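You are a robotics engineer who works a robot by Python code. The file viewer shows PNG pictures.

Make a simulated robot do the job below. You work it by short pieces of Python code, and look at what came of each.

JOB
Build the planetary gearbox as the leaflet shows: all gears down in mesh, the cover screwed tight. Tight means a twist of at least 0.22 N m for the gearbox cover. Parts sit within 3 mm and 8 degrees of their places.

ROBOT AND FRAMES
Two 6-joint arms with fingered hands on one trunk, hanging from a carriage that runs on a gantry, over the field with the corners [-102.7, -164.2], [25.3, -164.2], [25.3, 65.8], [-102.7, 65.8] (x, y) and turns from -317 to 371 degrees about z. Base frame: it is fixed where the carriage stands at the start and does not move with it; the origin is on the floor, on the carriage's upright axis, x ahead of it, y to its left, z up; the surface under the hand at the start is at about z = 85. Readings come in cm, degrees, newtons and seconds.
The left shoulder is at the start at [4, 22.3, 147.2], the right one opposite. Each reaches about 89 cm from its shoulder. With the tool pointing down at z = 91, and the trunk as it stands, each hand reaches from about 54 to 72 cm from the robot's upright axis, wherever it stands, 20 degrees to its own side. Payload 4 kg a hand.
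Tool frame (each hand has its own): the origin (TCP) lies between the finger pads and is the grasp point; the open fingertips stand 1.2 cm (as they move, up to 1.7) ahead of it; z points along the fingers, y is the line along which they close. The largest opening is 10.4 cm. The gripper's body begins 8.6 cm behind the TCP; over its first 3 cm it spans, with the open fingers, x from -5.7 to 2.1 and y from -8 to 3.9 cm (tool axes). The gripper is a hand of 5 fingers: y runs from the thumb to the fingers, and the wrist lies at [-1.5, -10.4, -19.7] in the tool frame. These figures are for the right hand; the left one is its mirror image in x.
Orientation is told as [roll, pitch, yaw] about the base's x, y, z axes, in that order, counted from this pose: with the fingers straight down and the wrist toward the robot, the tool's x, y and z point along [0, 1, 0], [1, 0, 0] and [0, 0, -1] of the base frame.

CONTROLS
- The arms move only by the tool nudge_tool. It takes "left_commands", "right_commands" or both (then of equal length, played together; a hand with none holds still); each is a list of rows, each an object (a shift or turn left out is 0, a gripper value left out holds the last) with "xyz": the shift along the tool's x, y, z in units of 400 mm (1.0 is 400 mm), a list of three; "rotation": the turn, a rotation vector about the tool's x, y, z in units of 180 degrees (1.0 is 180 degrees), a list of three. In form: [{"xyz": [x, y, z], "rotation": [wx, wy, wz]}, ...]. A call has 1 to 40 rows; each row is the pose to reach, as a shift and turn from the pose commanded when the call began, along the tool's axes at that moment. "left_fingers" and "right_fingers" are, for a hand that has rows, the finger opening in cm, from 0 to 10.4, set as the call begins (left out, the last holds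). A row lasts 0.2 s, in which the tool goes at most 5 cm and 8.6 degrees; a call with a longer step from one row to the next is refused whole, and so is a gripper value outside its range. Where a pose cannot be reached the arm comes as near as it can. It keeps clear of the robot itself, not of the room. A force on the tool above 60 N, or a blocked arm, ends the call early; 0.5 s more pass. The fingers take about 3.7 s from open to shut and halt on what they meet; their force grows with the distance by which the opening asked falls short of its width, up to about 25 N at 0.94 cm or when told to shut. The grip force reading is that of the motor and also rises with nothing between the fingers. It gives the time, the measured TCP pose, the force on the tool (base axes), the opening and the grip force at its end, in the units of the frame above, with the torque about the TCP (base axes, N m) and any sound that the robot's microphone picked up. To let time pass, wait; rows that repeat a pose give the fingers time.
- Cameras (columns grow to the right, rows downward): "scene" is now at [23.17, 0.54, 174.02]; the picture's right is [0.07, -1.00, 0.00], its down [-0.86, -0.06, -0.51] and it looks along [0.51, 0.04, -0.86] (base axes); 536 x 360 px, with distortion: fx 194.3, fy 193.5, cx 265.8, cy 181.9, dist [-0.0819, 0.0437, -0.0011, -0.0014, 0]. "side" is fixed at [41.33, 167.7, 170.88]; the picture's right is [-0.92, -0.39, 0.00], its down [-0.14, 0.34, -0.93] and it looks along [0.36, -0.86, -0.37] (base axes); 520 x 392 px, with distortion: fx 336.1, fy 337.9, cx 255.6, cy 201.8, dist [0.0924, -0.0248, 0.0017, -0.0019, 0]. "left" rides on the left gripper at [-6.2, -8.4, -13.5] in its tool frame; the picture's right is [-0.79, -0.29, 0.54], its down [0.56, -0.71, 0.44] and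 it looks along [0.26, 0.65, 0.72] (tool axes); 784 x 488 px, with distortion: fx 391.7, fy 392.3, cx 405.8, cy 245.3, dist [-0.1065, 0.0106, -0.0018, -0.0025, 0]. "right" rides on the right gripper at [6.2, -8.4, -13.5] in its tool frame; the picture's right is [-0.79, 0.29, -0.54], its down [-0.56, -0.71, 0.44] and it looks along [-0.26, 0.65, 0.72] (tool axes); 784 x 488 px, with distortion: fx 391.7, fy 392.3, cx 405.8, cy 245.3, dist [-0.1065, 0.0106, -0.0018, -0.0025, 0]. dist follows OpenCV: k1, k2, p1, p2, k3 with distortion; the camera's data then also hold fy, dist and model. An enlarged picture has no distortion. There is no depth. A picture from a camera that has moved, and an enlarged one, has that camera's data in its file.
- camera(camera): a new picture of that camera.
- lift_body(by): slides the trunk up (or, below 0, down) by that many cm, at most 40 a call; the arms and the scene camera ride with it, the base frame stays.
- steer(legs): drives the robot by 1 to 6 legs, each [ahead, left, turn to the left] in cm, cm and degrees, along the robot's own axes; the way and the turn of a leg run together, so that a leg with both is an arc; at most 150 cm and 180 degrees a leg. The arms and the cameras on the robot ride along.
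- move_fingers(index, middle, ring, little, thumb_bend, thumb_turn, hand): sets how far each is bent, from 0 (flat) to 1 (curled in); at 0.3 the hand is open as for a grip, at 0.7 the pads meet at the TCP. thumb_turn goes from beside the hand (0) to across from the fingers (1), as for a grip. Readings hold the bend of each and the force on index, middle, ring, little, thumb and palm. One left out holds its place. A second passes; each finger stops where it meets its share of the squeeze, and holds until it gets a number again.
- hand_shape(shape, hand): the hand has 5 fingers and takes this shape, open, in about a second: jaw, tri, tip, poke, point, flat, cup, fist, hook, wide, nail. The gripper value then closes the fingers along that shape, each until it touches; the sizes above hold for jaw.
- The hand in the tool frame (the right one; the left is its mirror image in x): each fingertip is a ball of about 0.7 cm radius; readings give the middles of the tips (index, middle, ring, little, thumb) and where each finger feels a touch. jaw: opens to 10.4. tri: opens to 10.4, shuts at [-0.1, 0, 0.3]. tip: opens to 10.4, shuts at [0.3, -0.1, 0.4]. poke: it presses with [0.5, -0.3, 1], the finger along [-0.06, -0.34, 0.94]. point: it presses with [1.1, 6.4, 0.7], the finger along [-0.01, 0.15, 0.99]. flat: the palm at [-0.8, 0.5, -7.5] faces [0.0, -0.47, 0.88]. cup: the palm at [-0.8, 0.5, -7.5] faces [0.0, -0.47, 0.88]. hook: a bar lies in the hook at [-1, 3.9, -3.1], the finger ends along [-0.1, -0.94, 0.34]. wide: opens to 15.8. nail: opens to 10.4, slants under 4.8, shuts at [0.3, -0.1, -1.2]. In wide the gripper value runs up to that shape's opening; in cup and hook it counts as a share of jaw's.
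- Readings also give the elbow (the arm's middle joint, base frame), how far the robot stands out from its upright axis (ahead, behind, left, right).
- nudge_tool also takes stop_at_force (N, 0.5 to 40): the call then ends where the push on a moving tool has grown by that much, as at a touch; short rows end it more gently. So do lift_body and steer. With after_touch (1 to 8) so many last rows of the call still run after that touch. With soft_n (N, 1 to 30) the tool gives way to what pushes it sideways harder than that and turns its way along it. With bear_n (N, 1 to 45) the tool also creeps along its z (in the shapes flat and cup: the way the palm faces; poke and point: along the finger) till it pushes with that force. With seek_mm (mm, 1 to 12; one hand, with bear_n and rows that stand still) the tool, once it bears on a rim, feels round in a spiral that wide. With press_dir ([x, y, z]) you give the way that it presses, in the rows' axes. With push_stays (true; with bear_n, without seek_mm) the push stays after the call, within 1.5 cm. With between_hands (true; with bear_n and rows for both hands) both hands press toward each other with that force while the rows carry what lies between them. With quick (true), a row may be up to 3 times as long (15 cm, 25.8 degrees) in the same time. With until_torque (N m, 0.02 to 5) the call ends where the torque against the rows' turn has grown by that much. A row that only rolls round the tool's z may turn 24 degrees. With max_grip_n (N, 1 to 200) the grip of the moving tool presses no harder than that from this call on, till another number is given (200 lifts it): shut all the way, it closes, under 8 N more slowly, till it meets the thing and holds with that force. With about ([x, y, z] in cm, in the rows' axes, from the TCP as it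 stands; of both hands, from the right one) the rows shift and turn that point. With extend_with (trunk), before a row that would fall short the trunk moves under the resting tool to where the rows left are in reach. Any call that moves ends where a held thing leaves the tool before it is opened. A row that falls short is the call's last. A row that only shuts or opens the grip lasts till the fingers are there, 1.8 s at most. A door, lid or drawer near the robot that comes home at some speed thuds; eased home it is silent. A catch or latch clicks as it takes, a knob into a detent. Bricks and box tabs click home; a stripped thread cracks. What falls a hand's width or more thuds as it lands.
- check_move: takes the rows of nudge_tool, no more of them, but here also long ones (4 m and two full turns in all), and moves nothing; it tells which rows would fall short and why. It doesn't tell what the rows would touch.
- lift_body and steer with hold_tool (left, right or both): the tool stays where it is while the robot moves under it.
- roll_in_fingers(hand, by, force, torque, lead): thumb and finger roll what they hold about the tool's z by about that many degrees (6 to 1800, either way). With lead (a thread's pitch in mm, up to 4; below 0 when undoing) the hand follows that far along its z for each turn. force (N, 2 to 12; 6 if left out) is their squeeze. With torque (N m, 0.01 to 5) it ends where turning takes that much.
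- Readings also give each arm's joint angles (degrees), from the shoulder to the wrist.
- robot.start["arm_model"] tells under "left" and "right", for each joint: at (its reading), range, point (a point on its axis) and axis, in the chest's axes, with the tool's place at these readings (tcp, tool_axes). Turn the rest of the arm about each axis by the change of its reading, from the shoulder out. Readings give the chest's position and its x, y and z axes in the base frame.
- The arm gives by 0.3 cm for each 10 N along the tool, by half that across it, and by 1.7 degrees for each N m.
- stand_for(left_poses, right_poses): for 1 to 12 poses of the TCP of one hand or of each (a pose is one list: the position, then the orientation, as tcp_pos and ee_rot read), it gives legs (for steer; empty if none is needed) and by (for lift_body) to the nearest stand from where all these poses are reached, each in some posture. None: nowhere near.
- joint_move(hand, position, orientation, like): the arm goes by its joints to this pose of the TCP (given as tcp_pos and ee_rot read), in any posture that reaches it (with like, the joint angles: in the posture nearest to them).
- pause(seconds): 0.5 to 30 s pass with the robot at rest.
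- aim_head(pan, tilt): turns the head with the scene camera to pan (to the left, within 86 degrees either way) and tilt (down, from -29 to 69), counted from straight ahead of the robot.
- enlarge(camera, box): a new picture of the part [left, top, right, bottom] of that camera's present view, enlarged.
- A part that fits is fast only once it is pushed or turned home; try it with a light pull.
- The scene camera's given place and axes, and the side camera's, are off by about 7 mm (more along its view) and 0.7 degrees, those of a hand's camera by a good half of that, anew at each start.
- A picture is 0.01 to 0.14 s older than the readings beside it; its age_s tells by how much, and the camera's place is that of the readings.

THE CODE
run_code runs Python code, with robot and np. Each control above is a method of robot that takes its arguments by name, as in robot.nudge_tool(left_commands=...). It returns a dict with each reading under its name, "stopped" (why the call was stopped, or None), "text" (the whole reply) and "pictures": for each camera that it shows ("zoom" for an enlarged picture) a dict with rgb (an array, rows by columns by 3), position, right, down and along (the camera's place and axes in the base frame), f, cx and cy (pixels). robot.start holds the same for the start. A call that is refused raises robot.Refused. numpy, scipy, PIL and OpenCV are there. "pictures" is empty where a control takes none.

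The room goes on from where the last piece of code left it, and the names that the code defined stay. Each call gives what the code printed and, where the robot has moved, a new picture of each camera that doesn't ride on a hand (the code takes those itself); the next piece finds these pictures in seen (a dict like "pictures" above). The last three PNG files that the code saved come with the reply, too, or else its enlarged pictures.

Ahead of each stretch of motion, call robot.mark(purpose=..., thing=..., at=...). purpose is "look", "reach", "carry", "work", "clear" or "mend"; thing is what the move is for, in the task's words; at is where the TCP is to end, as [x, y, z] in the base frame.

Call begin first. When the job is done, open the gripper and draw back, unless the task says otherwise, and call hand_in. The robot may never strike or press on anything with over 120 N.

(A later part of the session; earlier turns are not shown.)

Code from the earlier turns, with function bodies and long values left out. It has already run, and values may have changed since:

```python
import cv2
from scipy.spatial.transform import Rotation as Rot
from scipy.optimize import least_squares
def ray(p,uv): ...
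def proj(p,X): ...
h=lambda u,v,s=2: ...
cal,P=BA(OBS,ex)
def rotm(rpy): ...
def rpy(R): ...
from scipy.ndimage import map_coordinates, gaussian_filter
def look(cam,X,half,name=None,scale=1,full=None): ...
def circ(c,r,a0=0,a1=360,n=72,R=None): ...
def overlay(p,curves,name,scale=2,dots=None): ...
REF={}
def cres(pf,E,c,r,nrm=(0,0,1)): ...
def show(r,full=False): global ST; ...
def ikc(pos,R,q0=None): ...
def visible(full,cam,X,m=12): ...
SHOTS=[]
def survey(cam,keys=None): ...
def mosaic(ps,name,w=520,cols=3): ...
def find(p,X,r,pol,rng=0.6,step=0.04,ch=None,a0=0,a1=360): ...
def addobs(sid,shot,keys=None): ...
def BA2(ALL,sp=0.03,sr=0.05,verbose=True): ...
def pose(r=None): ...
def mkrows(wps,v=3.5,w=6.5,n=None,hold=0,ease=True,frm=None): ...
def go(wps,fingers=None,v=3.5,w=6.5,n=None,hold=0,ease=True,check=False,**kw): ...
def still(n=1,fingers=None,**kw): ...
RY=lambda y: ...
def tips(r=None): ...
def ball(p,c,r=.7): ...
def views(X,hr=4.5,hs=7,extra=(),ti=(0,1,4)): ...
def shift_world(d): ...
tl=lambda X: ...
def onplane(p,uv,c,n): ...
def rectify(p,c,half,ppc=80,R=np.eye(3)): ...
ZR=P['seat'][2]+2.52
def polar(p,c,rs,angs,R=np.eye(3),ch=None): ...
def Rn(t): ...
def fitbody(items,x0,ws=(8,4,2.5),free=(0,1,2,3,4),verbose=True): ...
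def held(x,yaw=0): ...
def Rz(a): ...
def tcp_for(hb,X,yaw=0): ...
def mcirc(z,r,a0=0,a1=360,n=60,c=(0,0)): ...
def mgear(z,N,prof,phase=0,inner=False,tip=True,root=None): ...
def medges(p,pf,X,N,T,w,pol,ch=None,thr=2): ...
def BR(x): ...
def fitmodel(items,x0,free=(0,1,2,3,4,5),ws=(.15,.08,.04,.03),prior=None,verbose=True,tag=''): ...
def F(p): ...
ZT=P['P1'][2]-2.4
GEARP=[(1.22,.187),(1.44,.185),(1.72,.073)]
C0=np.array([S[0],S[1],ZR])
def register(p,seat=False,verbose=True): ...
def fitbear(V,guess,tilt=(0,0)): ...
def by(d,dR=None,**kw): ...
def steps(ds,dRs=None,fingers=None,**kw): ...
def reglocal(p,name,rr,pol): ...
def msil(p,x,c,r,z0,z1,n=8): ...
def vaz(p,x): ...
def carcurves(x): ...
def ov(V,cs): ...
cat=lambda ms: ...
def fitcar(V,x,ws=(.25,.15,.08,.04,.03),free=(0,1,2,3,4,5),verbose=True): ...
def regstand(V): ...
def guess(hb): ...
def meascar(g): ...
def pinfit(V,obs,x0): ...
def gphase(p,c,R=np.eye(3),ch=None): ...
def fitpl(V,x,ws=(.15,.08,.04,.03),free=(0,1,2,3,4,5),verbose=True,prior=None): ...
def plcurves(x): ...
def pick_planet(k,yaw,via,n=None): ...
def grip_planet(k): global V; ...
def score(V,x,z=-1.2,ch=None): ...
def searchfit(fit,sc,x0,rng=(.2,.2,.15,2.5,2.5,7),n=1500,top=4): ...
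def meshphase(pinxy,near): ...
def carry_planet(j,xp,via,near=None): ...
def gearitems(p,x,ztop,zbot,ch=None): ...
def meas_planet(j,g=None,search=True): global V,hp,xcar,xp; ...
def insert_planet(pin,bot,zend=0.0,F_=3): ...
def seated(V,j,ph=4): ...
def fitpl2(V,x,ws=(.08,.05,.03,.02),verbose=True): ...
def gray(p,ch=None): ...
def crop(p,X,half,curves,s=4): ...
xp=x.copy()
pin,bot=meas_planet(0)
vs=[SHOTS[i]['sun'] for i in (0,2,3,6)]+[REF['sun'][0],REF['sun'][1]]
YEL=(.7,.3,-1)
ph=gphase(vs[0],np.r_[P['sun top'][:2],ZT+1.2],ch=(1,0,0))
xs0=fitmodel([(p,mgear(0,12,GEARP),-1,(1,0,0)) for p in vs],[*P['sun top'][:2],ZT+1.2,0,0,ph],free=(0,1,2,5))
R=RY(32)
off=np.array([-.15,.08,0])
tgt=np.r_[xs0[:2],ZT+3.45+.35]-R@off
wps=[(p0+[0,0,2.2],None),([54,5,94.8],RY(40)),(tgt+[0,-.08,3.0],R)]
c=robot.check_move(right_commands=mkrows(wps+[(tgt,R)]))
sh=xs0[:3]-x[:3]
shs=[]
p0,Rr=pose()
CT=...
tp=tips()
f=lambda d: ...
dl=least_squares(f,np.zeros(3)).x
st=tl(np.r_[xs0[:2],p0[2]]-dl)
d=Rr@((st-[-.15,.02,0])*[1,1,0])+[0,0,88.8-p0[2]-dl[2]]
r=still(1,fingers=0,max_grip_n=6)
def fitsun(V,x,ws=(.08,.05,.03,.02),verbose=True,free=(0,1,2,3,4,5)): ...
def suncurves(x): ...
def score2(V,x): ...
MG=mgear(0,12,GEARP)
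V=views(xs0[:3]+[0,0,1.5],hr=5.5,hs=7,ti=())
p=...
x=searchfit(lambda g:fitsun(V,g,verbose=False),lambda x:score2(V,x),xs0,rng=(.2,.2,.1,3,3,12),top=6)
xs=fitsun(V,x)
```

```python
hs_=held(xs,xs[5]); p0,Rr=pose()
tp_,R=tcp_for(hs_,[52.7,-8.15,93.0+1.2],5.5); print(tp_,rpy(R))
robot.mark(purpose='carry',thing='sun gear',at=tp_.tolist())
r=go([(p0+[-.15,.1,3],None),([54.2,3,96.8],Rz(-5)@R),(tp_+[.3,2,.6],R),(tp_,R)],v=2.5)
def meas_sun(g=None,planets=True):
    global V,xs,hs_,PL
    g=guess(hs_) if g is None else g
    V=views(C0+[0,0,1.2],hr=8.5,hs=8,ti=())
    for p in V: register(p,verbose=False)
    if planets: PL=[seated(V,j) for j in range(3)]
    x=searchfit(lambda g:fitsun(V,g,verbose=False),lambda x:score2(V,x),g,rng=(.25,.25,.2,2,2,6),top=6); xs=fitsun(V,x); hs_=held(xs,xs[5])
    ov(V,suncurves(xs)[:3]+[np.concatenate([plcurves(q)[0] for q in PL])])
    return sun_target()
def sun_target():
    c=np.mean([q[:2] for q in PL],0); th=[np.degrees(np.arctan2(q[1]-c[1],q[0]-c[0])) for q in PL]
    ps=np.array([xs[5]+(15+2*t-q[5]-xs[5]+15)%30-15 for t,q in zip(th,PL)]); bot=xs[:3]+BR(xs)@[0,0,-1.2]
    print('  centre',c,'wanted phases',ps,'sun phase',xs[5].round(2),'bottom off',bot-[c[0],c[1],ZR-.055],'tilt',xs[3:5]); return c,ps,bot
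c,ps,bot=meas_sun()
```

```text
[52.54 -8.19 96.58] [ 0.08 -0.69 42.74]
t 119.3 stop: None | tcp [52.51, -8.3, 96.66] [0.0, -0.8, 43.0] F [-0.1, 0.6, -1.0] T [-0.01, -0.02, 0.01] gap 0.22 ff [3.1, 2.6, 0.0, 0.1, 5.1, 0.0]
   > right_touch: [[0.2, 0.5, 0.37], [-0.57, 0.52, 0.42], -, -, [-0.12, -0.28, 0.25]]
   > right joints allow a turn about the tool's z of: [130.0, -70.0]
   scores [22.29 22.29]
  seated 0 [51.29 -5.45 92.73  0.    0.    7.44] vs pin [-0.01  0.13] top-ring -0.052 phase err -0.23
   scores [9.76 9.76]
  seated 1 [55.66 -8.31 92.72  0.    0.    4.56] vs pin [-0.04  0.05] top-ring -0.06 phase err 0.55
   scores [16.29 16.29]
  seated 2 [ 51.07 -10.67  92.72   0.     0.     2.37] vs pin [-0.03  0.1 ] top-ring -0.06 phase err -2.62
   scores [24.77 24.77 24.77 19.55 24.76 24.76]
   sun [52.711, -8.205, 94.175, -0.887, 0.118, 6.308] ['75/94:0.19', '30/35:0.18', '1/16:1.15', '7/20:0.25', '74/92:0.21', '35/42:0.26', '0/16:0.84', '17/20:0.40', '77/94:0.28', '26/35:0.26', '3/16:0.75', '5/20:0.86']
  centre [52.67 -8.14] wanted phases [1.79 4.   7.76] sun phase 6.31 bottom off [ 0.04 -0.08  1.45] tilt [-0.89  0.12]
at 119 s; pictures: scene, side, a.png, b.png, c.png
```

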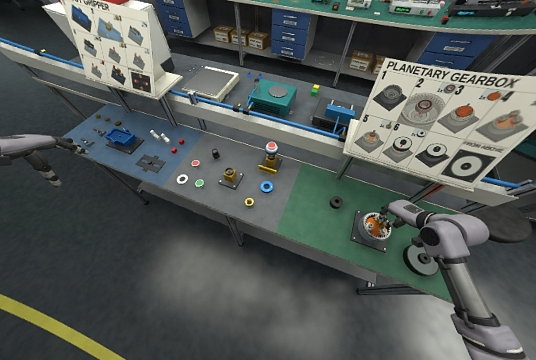

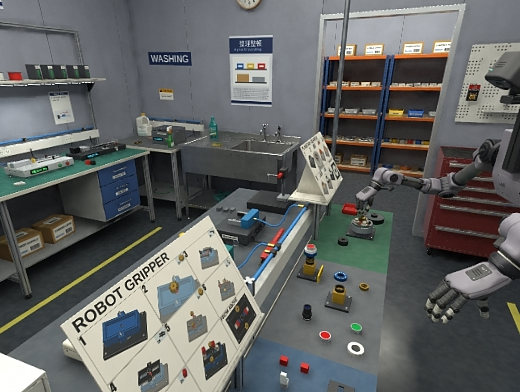

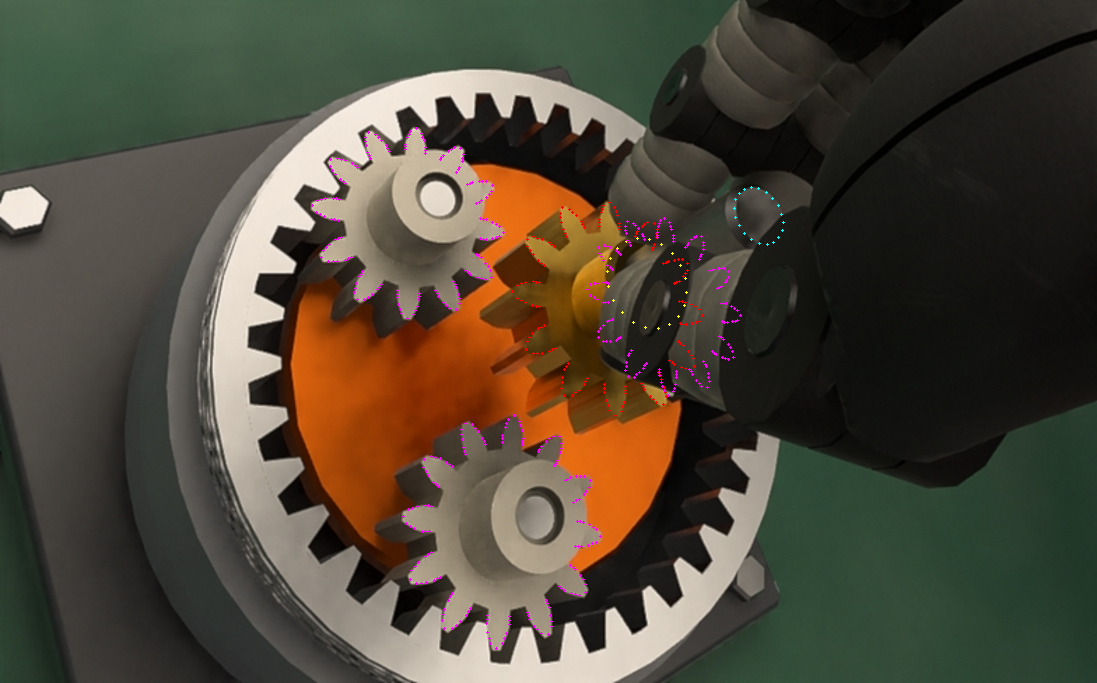

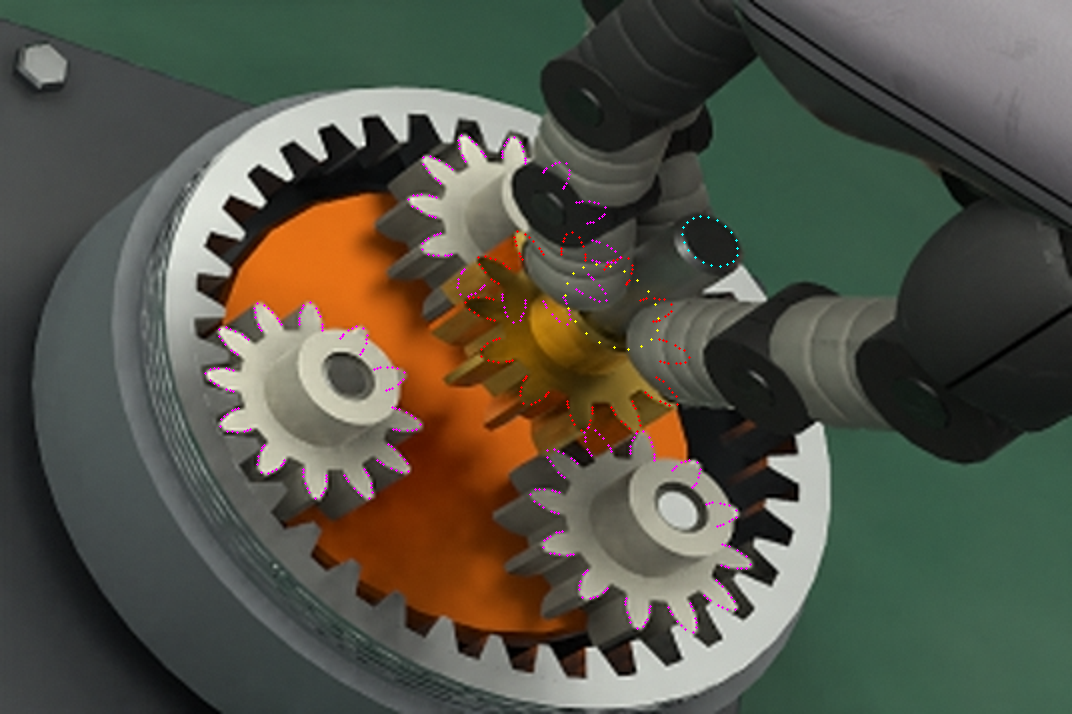

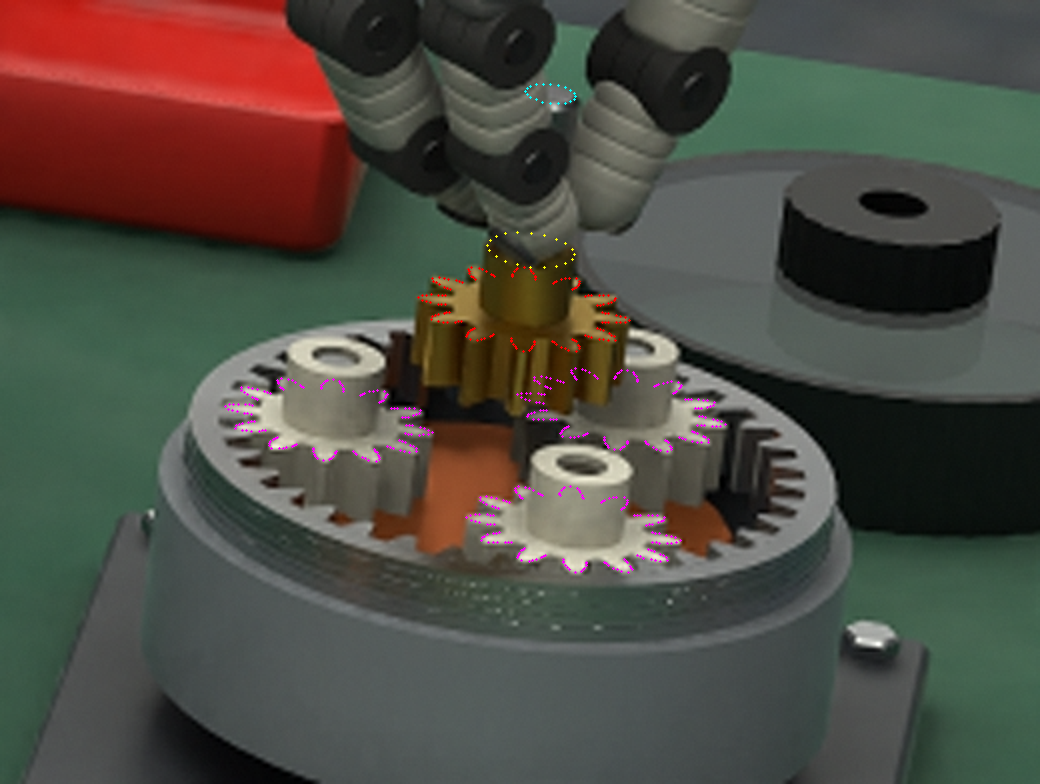

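```python
from scipy.optimize import minimize
def gpoly(c,ph,sub=6):
    pr=[(1.19,.187),(1.44,.185),(1.58,.133),(1.725,.071)]; t=[(r,-w) for r,w in pr]+[(r,w) for r,w in pr[::-1]]
    Q=np.concatenate([np.array(t)@Rz(ph+30*k)[:2,:2].T for k in range(12)])+np.array(c[:2])
    return Q,np.concatenate([Q+(np.roll(Q,-1,0)-Q)*s for s in np.arange(sub)/sub])
def clear_(y):
    Q,Dn=gpoly(y[:2],y[2]); out=[]
    for q in PL:
        Qp=((gpoly(q,q[5])[0]-C0[:2])*100).astype(np.float32); Dk=Dn[np.linalg.norm(Dn-q[:2],axis=1)<1.95]
        out.append(min(-cv2.pointPolygonTest(Qp,tuple(map(float,(a-C0[:2])*100)),True)/100 for a in Dk))
    return np.array(out)
def best_sun(c,ps):
    y0=np.r_[c,ps.mean()]; s=minimize(lambda y:-clear_(y).min(),y0,method='Nelder-Mead',options=dict(initial_simplex=np.r_[[y0],y0+np.diag([.04,.04,1.5])],xatol=1e-3,fatol=1e-4))
    print('  best',s.x,clear_(s.x).round(3).tolist(),'centred',clear_(y0).round(3).tolist()); return s.x
yb=best_sun(c,ps)
def sun_move(yb,bot,zs,**kw):
    p0,Rr=pose(); w=np.array([-xs[3]*.6,-xs[4]*.6,yb[2]-xs[5]]); dR=Rot.from_rotvec(np.radians(w)).as_matrix()
    d=(np.r_[yb[:2],0]-(p0+dR@(bot-p0)))*[1,1,0]
    robot.mark(purpose='carry',thing='sun gear',at=(p0+d-[0,0,zs[-1]]).tolist())
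    return steps([d-[0,0,z] for z in zs],[w]*len(zs),**kw)
r=sun_move(yb,bot,[.3,.7,1.05,1.2],stop_at_force=2.5)
c,ps,bot=meas_sun(planets=False); print(clear_(np.r_[bot[:2],xs[5]]).round(3).tolist(),bot[:2]-yb[:2])
```

```text
best [52.72 -8.16  4.65] [0.022, 0.022, 0.022] centred [-0.017, 0.021, -0.028]
t 120.5 stop: None | tcp [52.55, -8.1, 95.67] [0.5, -0.8, 41.4] F [-0.5, -0.1, -1.4] T [0.03, 0.0, 0.0] gap 0.22 ff [2.9, 2.6, 0.0, 0.1, 5.0, 0.0]
   > right_touch: [[0.21, 0.54, 0.39], [-0.56, 0.47, 0.48], -, -, [-0.06, -0.29, 0.32]]
   > right joints allow a turn about the tool's z of: [130.0, -70.0]
   scores [23.78 23.78 23.79 23.78 23.78 23.78]
   sun [52.779, -8.127, 92.99, -0.326, 0.386, 4.808] ['78/94:0.21', '33/35:0.21', '2/16:0.51', '5/20:0.54', '72/96:0.18', '33/42:0.23', '1/16:0.45', '16/20:0.27', '79/94:0.31', '19/35:0.28', '0/16:1.03', '7/20:0.68']
  centre [52.67 -8.14] wanted phases [1.79 4.   7.76] sun phase 4.81 bottom off [0.1  0.01 0.26] tilt [-0.33  0.39]
[0.072, -0.034, 0.055] [0.05 0.03]
at 121 s; pictures: scene, side, a.png, b.png, c.png
```

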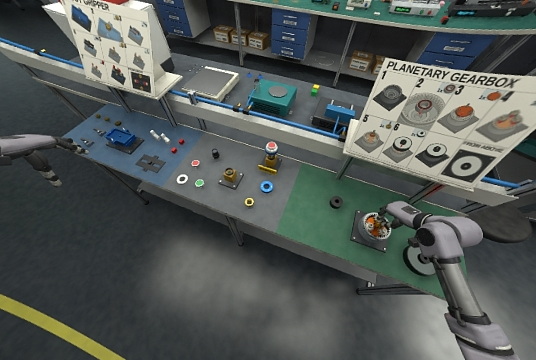

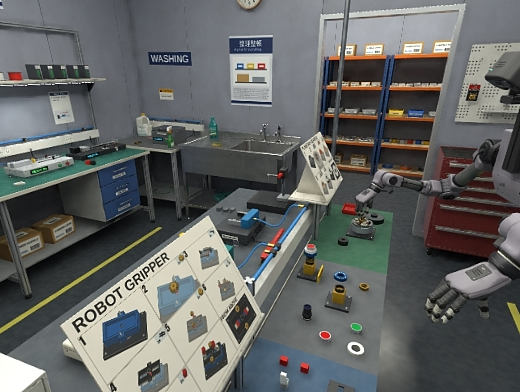

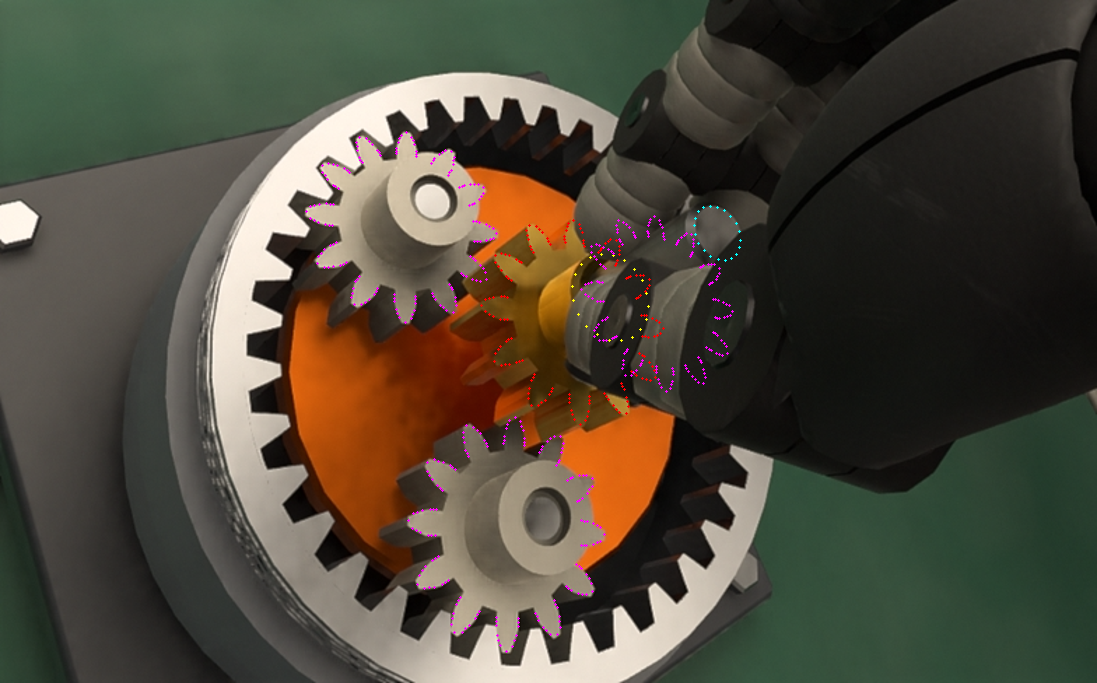

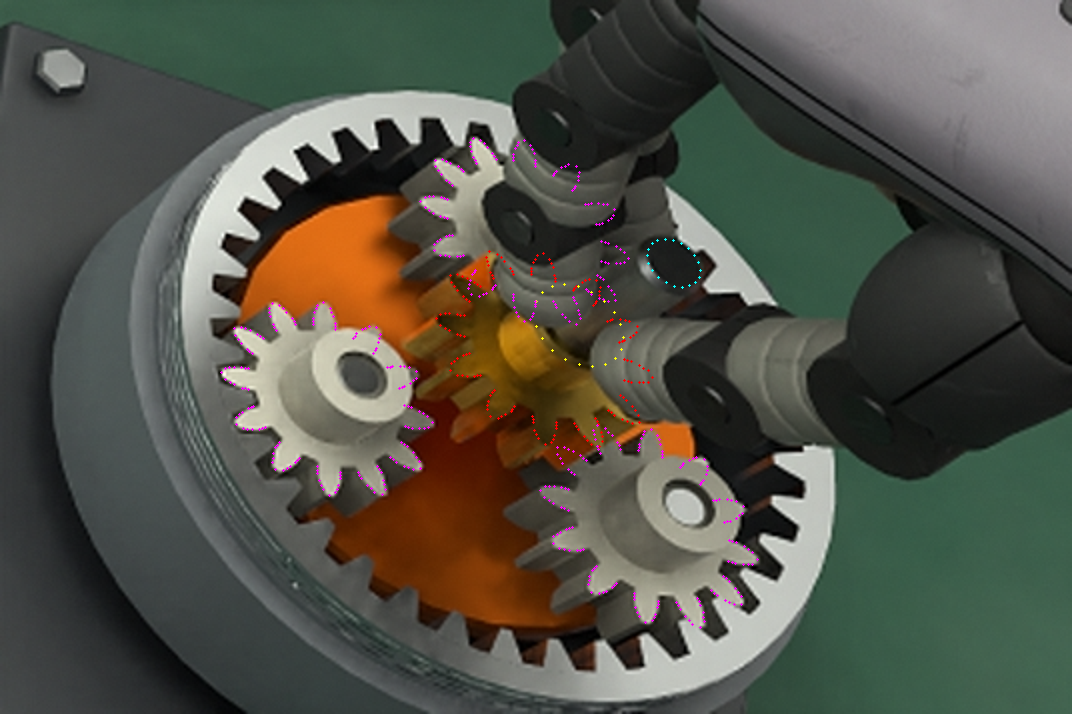

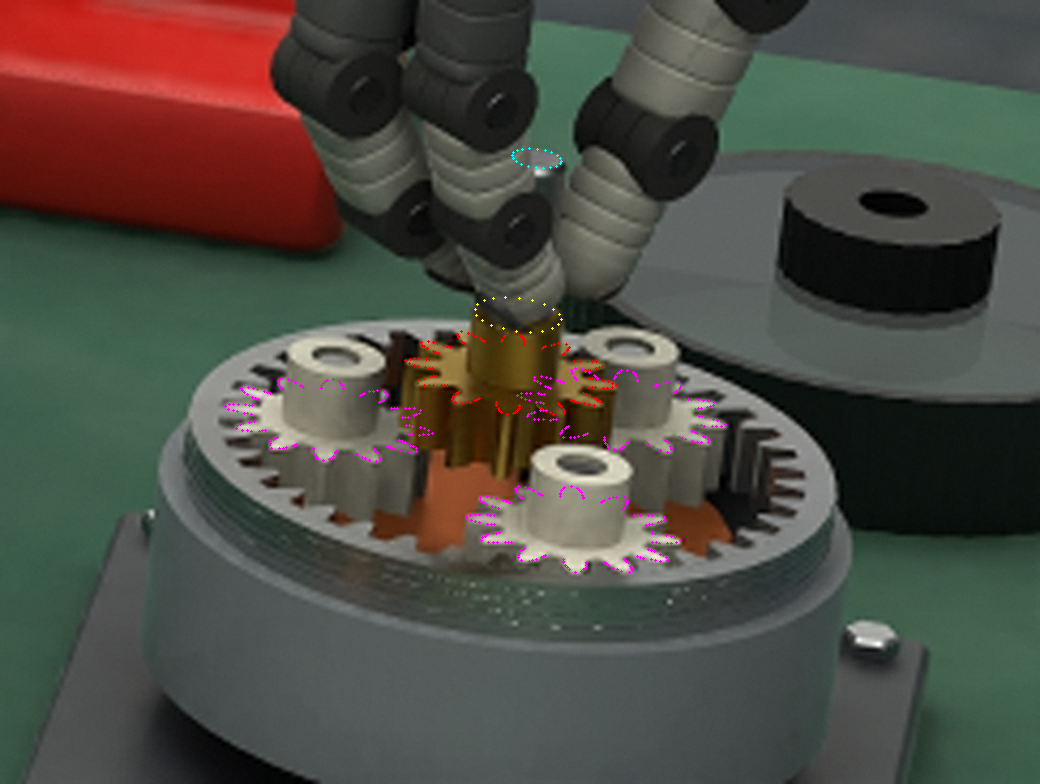

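```python
r=sun_move(yb,bot,[.05,.15,.25,.35,.5,.7,.9,1.1,1.3,1.42],stop_at_force=2.5)
c,ps,bot=meas_sun(planets=True)
```

```text
t 122.2 stop: stopped in row 6 (right hand): the force on the tool changed by as much as was asked; the commanded pose now lies on the row's line, as far along as the tool got | tcp [52.51, -8.26, 95.2] [0.3, -1.3, 41.4] F [-0.9, 0.5, 0.3] T [0.0, -0.03, 0.02] gap 0.23 ff [3.1, 2.8, 0.0, 0.1, 5.4, 0.0]
   > right_touch: [[0.18, 0.46, 0.38], [-0.64, 0.45, 0.42], -, -, [-0.1, -0.29, 0.31]]
   > right joints allow a turn about the tool's z of: [130.0, -70.0]
   > stopped in row 6 (right hand): the force on the tool changed by as much as was asked; the commanded pose now lies on the row's line, as far along as the tool got
   scores [21.89 21.89]
  seated 0 [51.29 -5.45 92.73  0.    0.    7.44] vs pin [-0.02  0.13] top-ring -0.053 phase err -0.2
   scores [7.68 7.65]
  seated 1 [55.69 -8.31 92.72  0.    0.    4.95] vs pin [-0.01  0.04] top-ring -0.058 phase err 0.93
   scores [14.6 14.6]
  seated 2 [ 51.08 -10.68  92.72   0.     0.     0.61] vs pin [-0.02  0.09] top-ring -0.061 phase err -3.86
   scores [25.09 25.1  25.08 25.09 25.09 25.07]
   sun [52.862, -8.246, 92.669, -0.412, -2.476, 4.717] ['78/94:0.23', '25/35:0.27', '2/16:0.35', '7/20:0.35', '78/95:0.26', '33/42:0.15', '0/16:1.33', '13/20:0.24', '74/94:0.41', '21/35:0.42', '2/16:0.90', '10/20:0.44']
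  centre [52.68 -8.14] wanted phases [2.16 3.78 9.53] sun phase 4.72 bottom off [ 0.23 -0.11 -0.06] tilt [-0.41 -2.48]
at 122 s; pictures: scene, side, a.png, b.png, c.png
```

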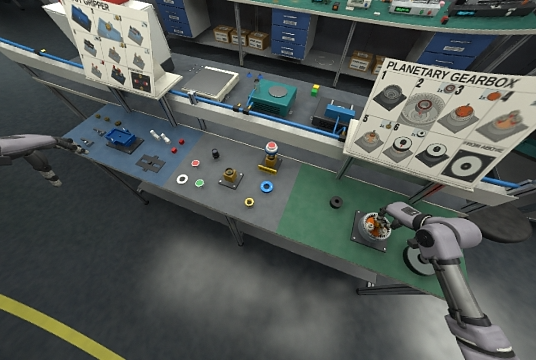

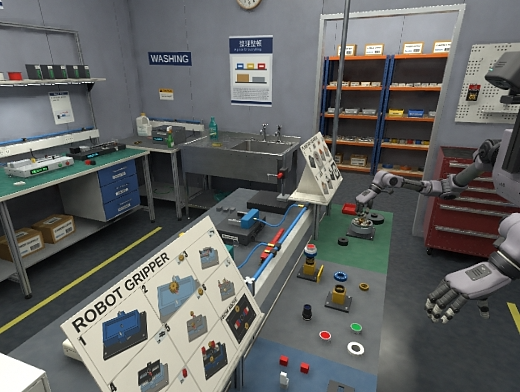

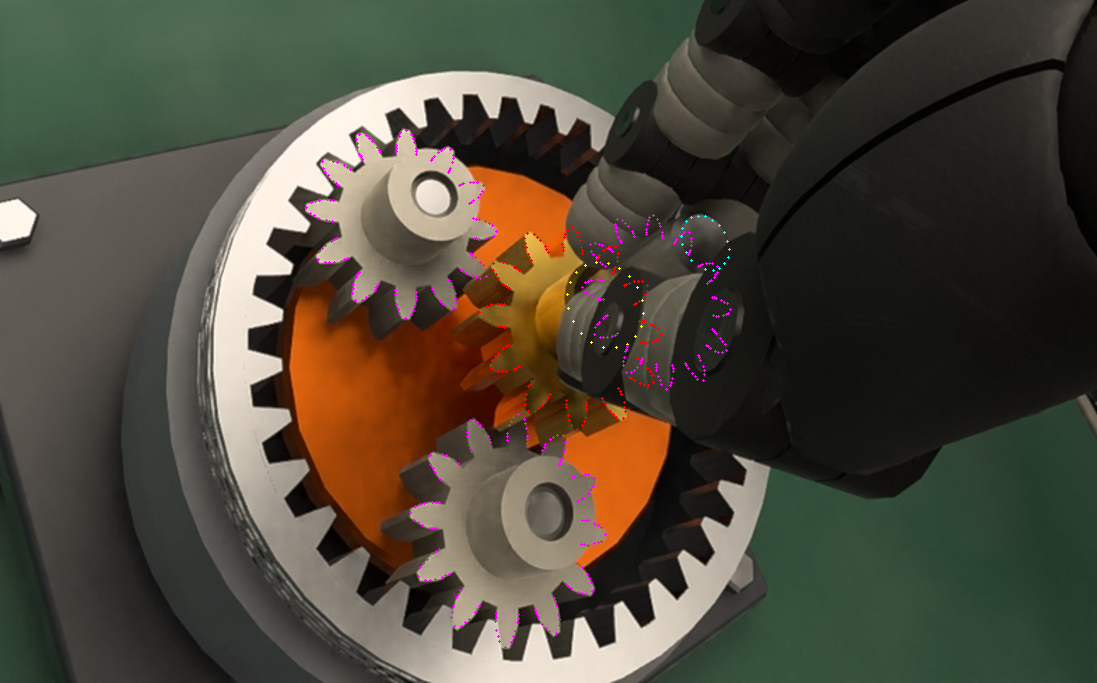

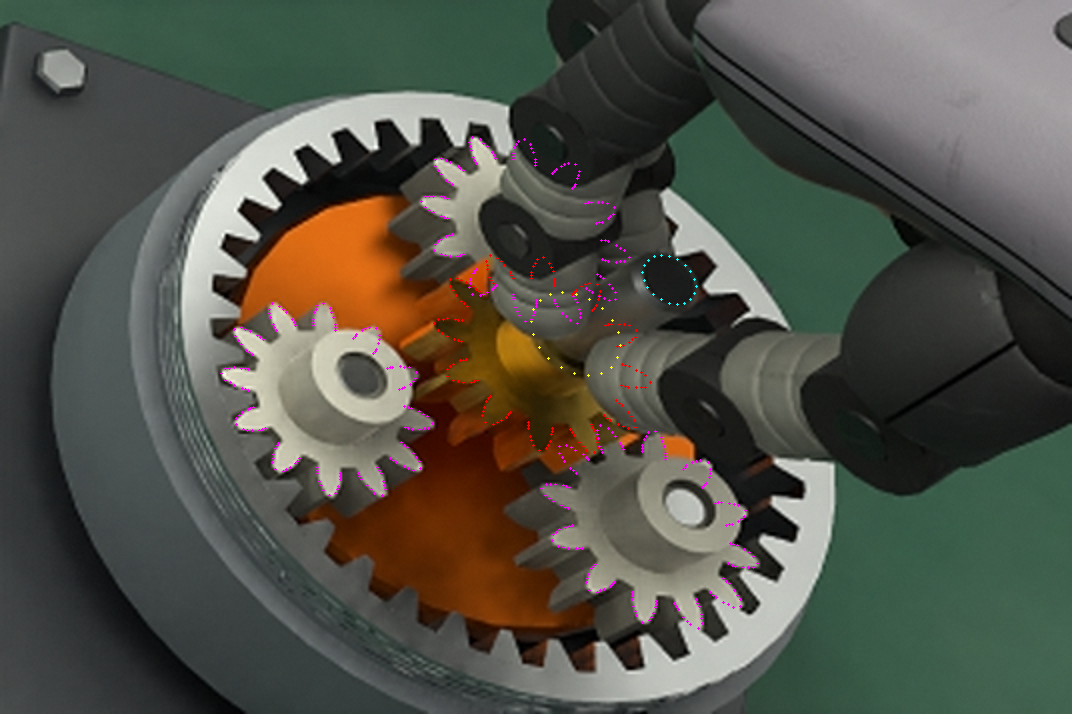

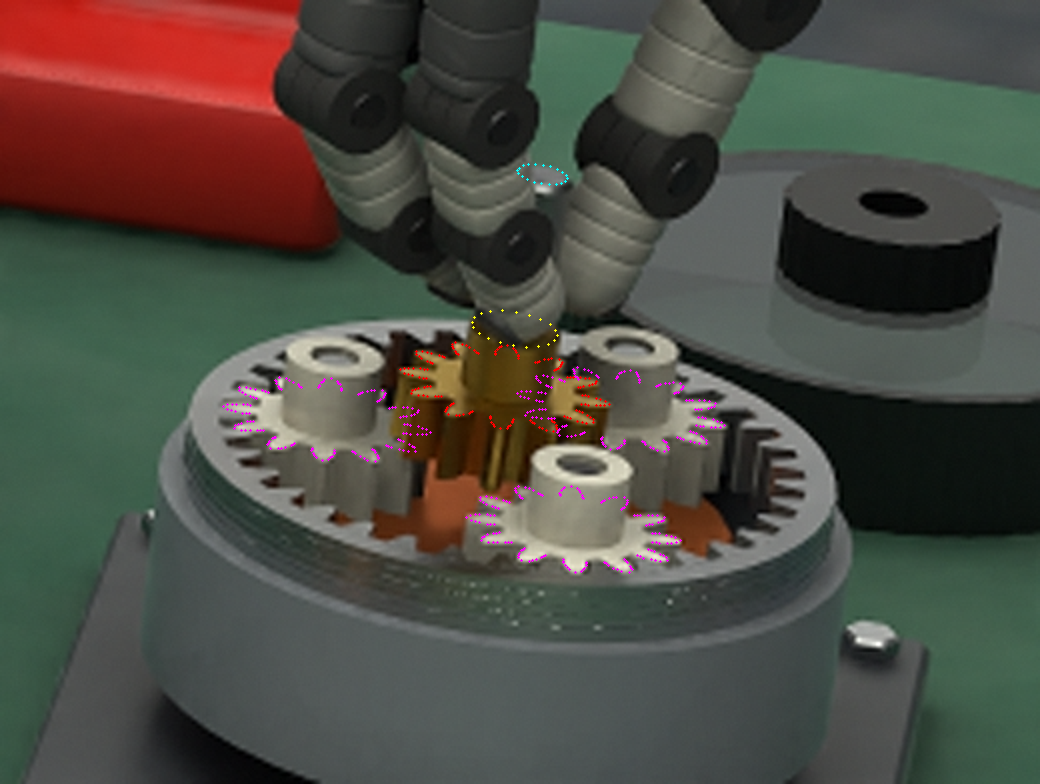

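```python
yb=best_sun(c,ps)
yt=np.r_[c+[0.0,-.01],4.6]; print(clear_(yt))
p0,Rr=pose(); w=np.array([-xs[3],-xs[4]*.85,yt[2]-xs[5]]); dR=Rot.from_rotvec(np.radians(w)).as_matrix()
d=(np.r_[yt[:2],0]-(p0+dR@(bot-p0)))*[1,1,0]; print(d,w)
robot.mark(purpose='work',thing='sun gear',at=(p0+d).tolist())
r=steps([d*.5,d],[w*.5,w])
c,ps,bot=meas_sun(np.r_[yt[:2],xs[2],0,-.5,4.6],planets=True); print(clear_(np.r_[bot[:2],xs[5]]).round(3).tolist())
```

```text
best [52.74 -8.2   5.53] [0.022, 0.022, 0.022] centred [-0.02, 0.007, -0.053]
[-0.01  0.03 -0.06]
[-0.09  0.07 -0.  ] [ 0.41  2.1  -0.12]
t 123.0 stop: None | tcp [52.43, -8.13, 95.07] [2.1, 0.0, 41.1] F [-0.4, 0.1, -0.8] T [0.02, 0.01, -0.02] gap 0.22 ff [3.0, 2.8, 0.1, 0.0, 5.0, 0.1]
   > right_touch: [[0.13, 0.55, 0.43], [-0.62, 0.46, 0.42], -, -, [-0.08, -0.22, 0.32]]
   > right joints allow a turn about the tool's z of: [130.0, -70.0]
   scores [21.09 21.09]
  seated 0 [51.28 -5.45 92.73  0.    0.    5.73] vs pin [-0.02  0.12] top-ring -0.053 phase err -1.57
   scores [8.25 8.24]
  seated 1 [55.68 -8.3  92.73  0.    0.    5.11] vs pin [-0.02  0.06] top-ring -0.056 phase err 1.53
   scores [13.31 13.31]
  seated 2 [ 51.03 -10.65  92.72   0.     0.     3.21] vs pin [-0.07  0.11] top-ring -0.063 phase err -3.22
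   scores [21.78 21.78 21.77 21.78 21.77 21.78]
   sun [52.597, -8.091, 92.592, 0.517, 0.525, 4.83] ['69/94:0.21', '16/35:0.39', '2/16:0.40', '7/20:0.22', '71/92:0.28', '25/42:0.33', '0/16:9.00', '17/20:0.21', '80/94:0.33', '16/35:0.40', '5/16:0.69', '2/20:0.83']
  centre [52.66 -8.13] wanted phases [3.68 3.68 5.92] sun phase 4.83 bottom off [-0.08  0.05 -0.14] tilt [0.52 0.53]
[-0.055, 0.002, -0.056]
at 123 s; pictures: scene, side, a.png, b.png, c.png
```

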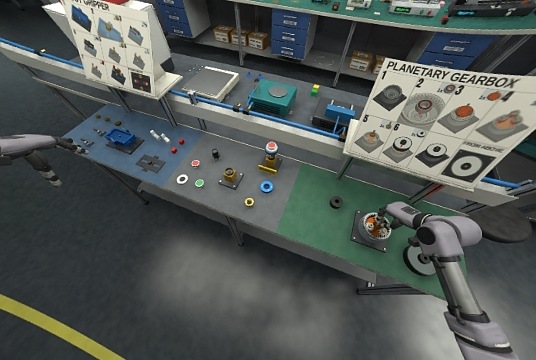

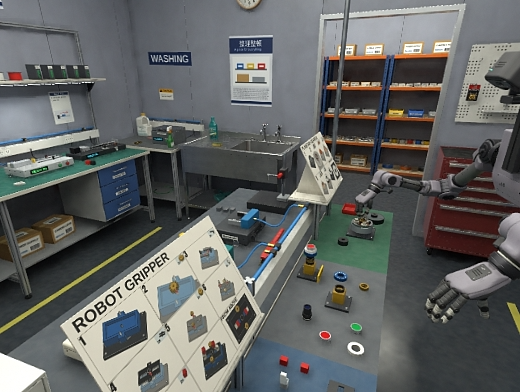

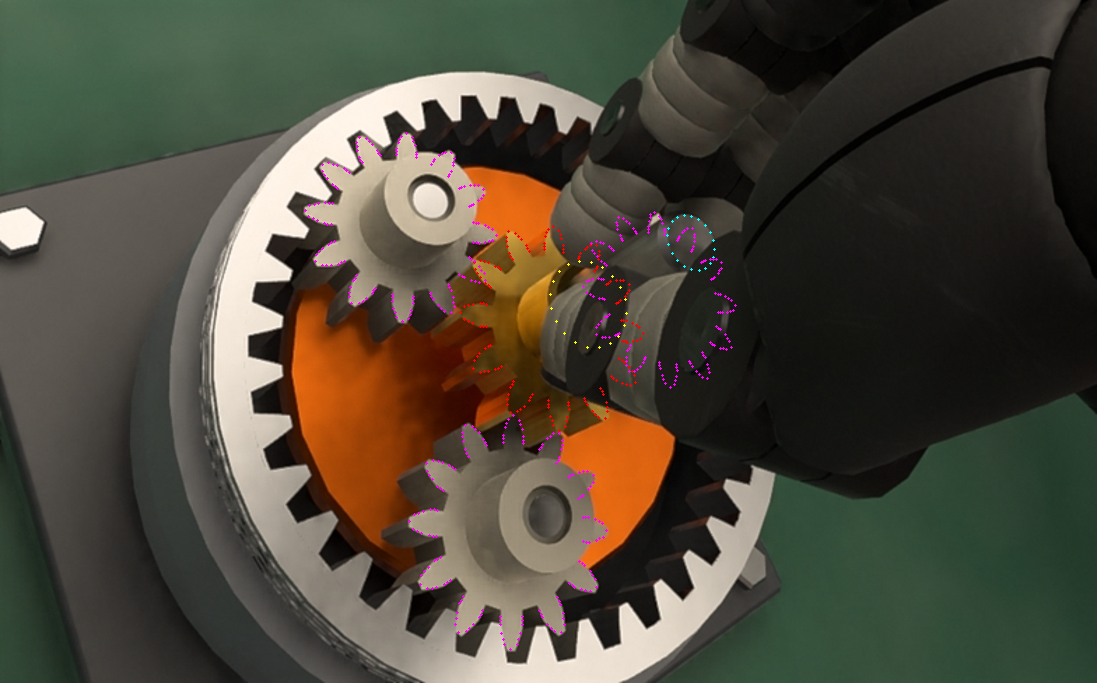

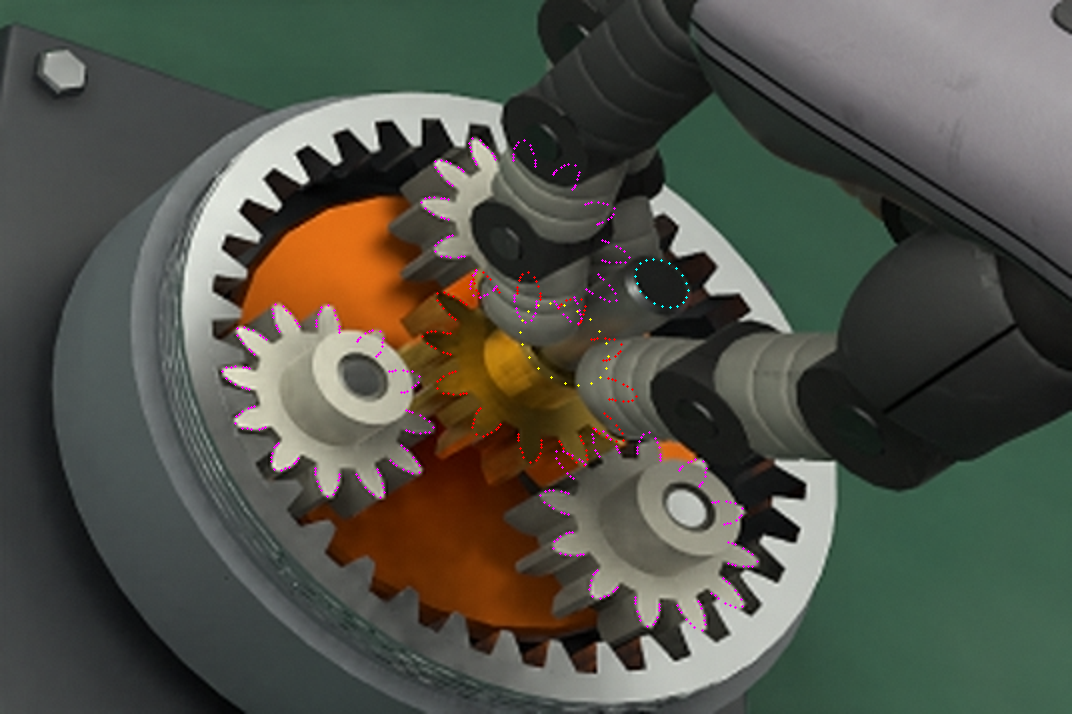

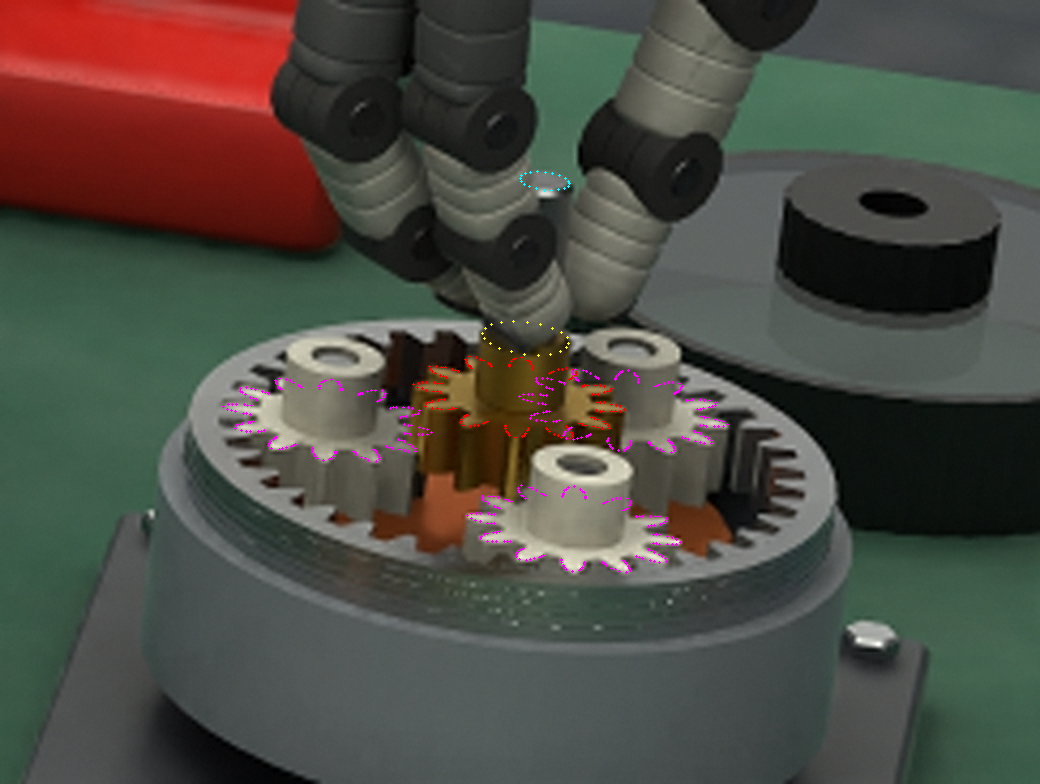

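```python
d=np.array([.05,-.06,0])
robot.mark(purpose='carry',thing='sun gear',at=(pose()[0]+d-[0,0,1.06]).tolist())
r=steps([d*min(1,z/.4)-[0,0,z] for z in (.2,.4,.6,.8,.95,1.06)],stop_at_force=3)
c,ps,bot=meas_sun(planets=True); print('sun top - ring top',xs[2]-ZR)
```

```text
t 124.6 stop: None | tcp [52.63, -8.22, 94.18] [2.1, 0.0, 41.1] F [-0.4, 0.6, -1.1] T [0.01, -0.03, 0.02] gap 0.22 ff [3.0, 2.7, 0.0, 0.0, 5.0, 0.0]
   > right_touch: [[0.18, 0.46, 0.37], [-0.63, 0.5, 0.41], -, -, [-0.12, -0.33, 0.31]]
   > right joints allow a turn about the tool's z of: [130.0, -70.0]
   scores [22.25 22.25]
  seated 0 [51.28 -5.45 92.73  0.    0.    5.41] vs pin [-0.02  0.12] top-ring -0.054 phase err -1.83
   scores [6.39 6.37]
  seated 1 [55.68 -8.3  92.72  0.    0.    5.83] vs pin [-0.02  0.05] top-ring -0.057 phase err 2.22
   scores [14.49 14.49]
  seated 2 [ 51.07 -10.68  92.72   0.     0.     1.54] vs pin [-0.03  0.08] top-ring -0.058 phase err -3.02
   scores [18.76 18.7  18.69 18.96 17.79 18.54]
   sun [52.741, -8.187, 91.524, 0.544, 0.467, 4.964] ['67/94:0.25', '9/35:0.31', '2/16:0.56', '7/20:0.23', '71/95:0.24', '12/42:0.15', '0/16:1.01', '17/20:0.15', '47/94:0.42', '10/35:0.55', '0/16:1.12', '3/20:0.60']
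  centre [52.68 -8.15] wanted phases [4.31 3.35 8.74] sun phase 4.96 bottom off [ 0.05 -0.03 -1.2 ] tilt [0.54 0.47]
sun top - ring top -0.05773192338541833
at 125 s; pictures: scene, side, a.png, b.png, c.png
```

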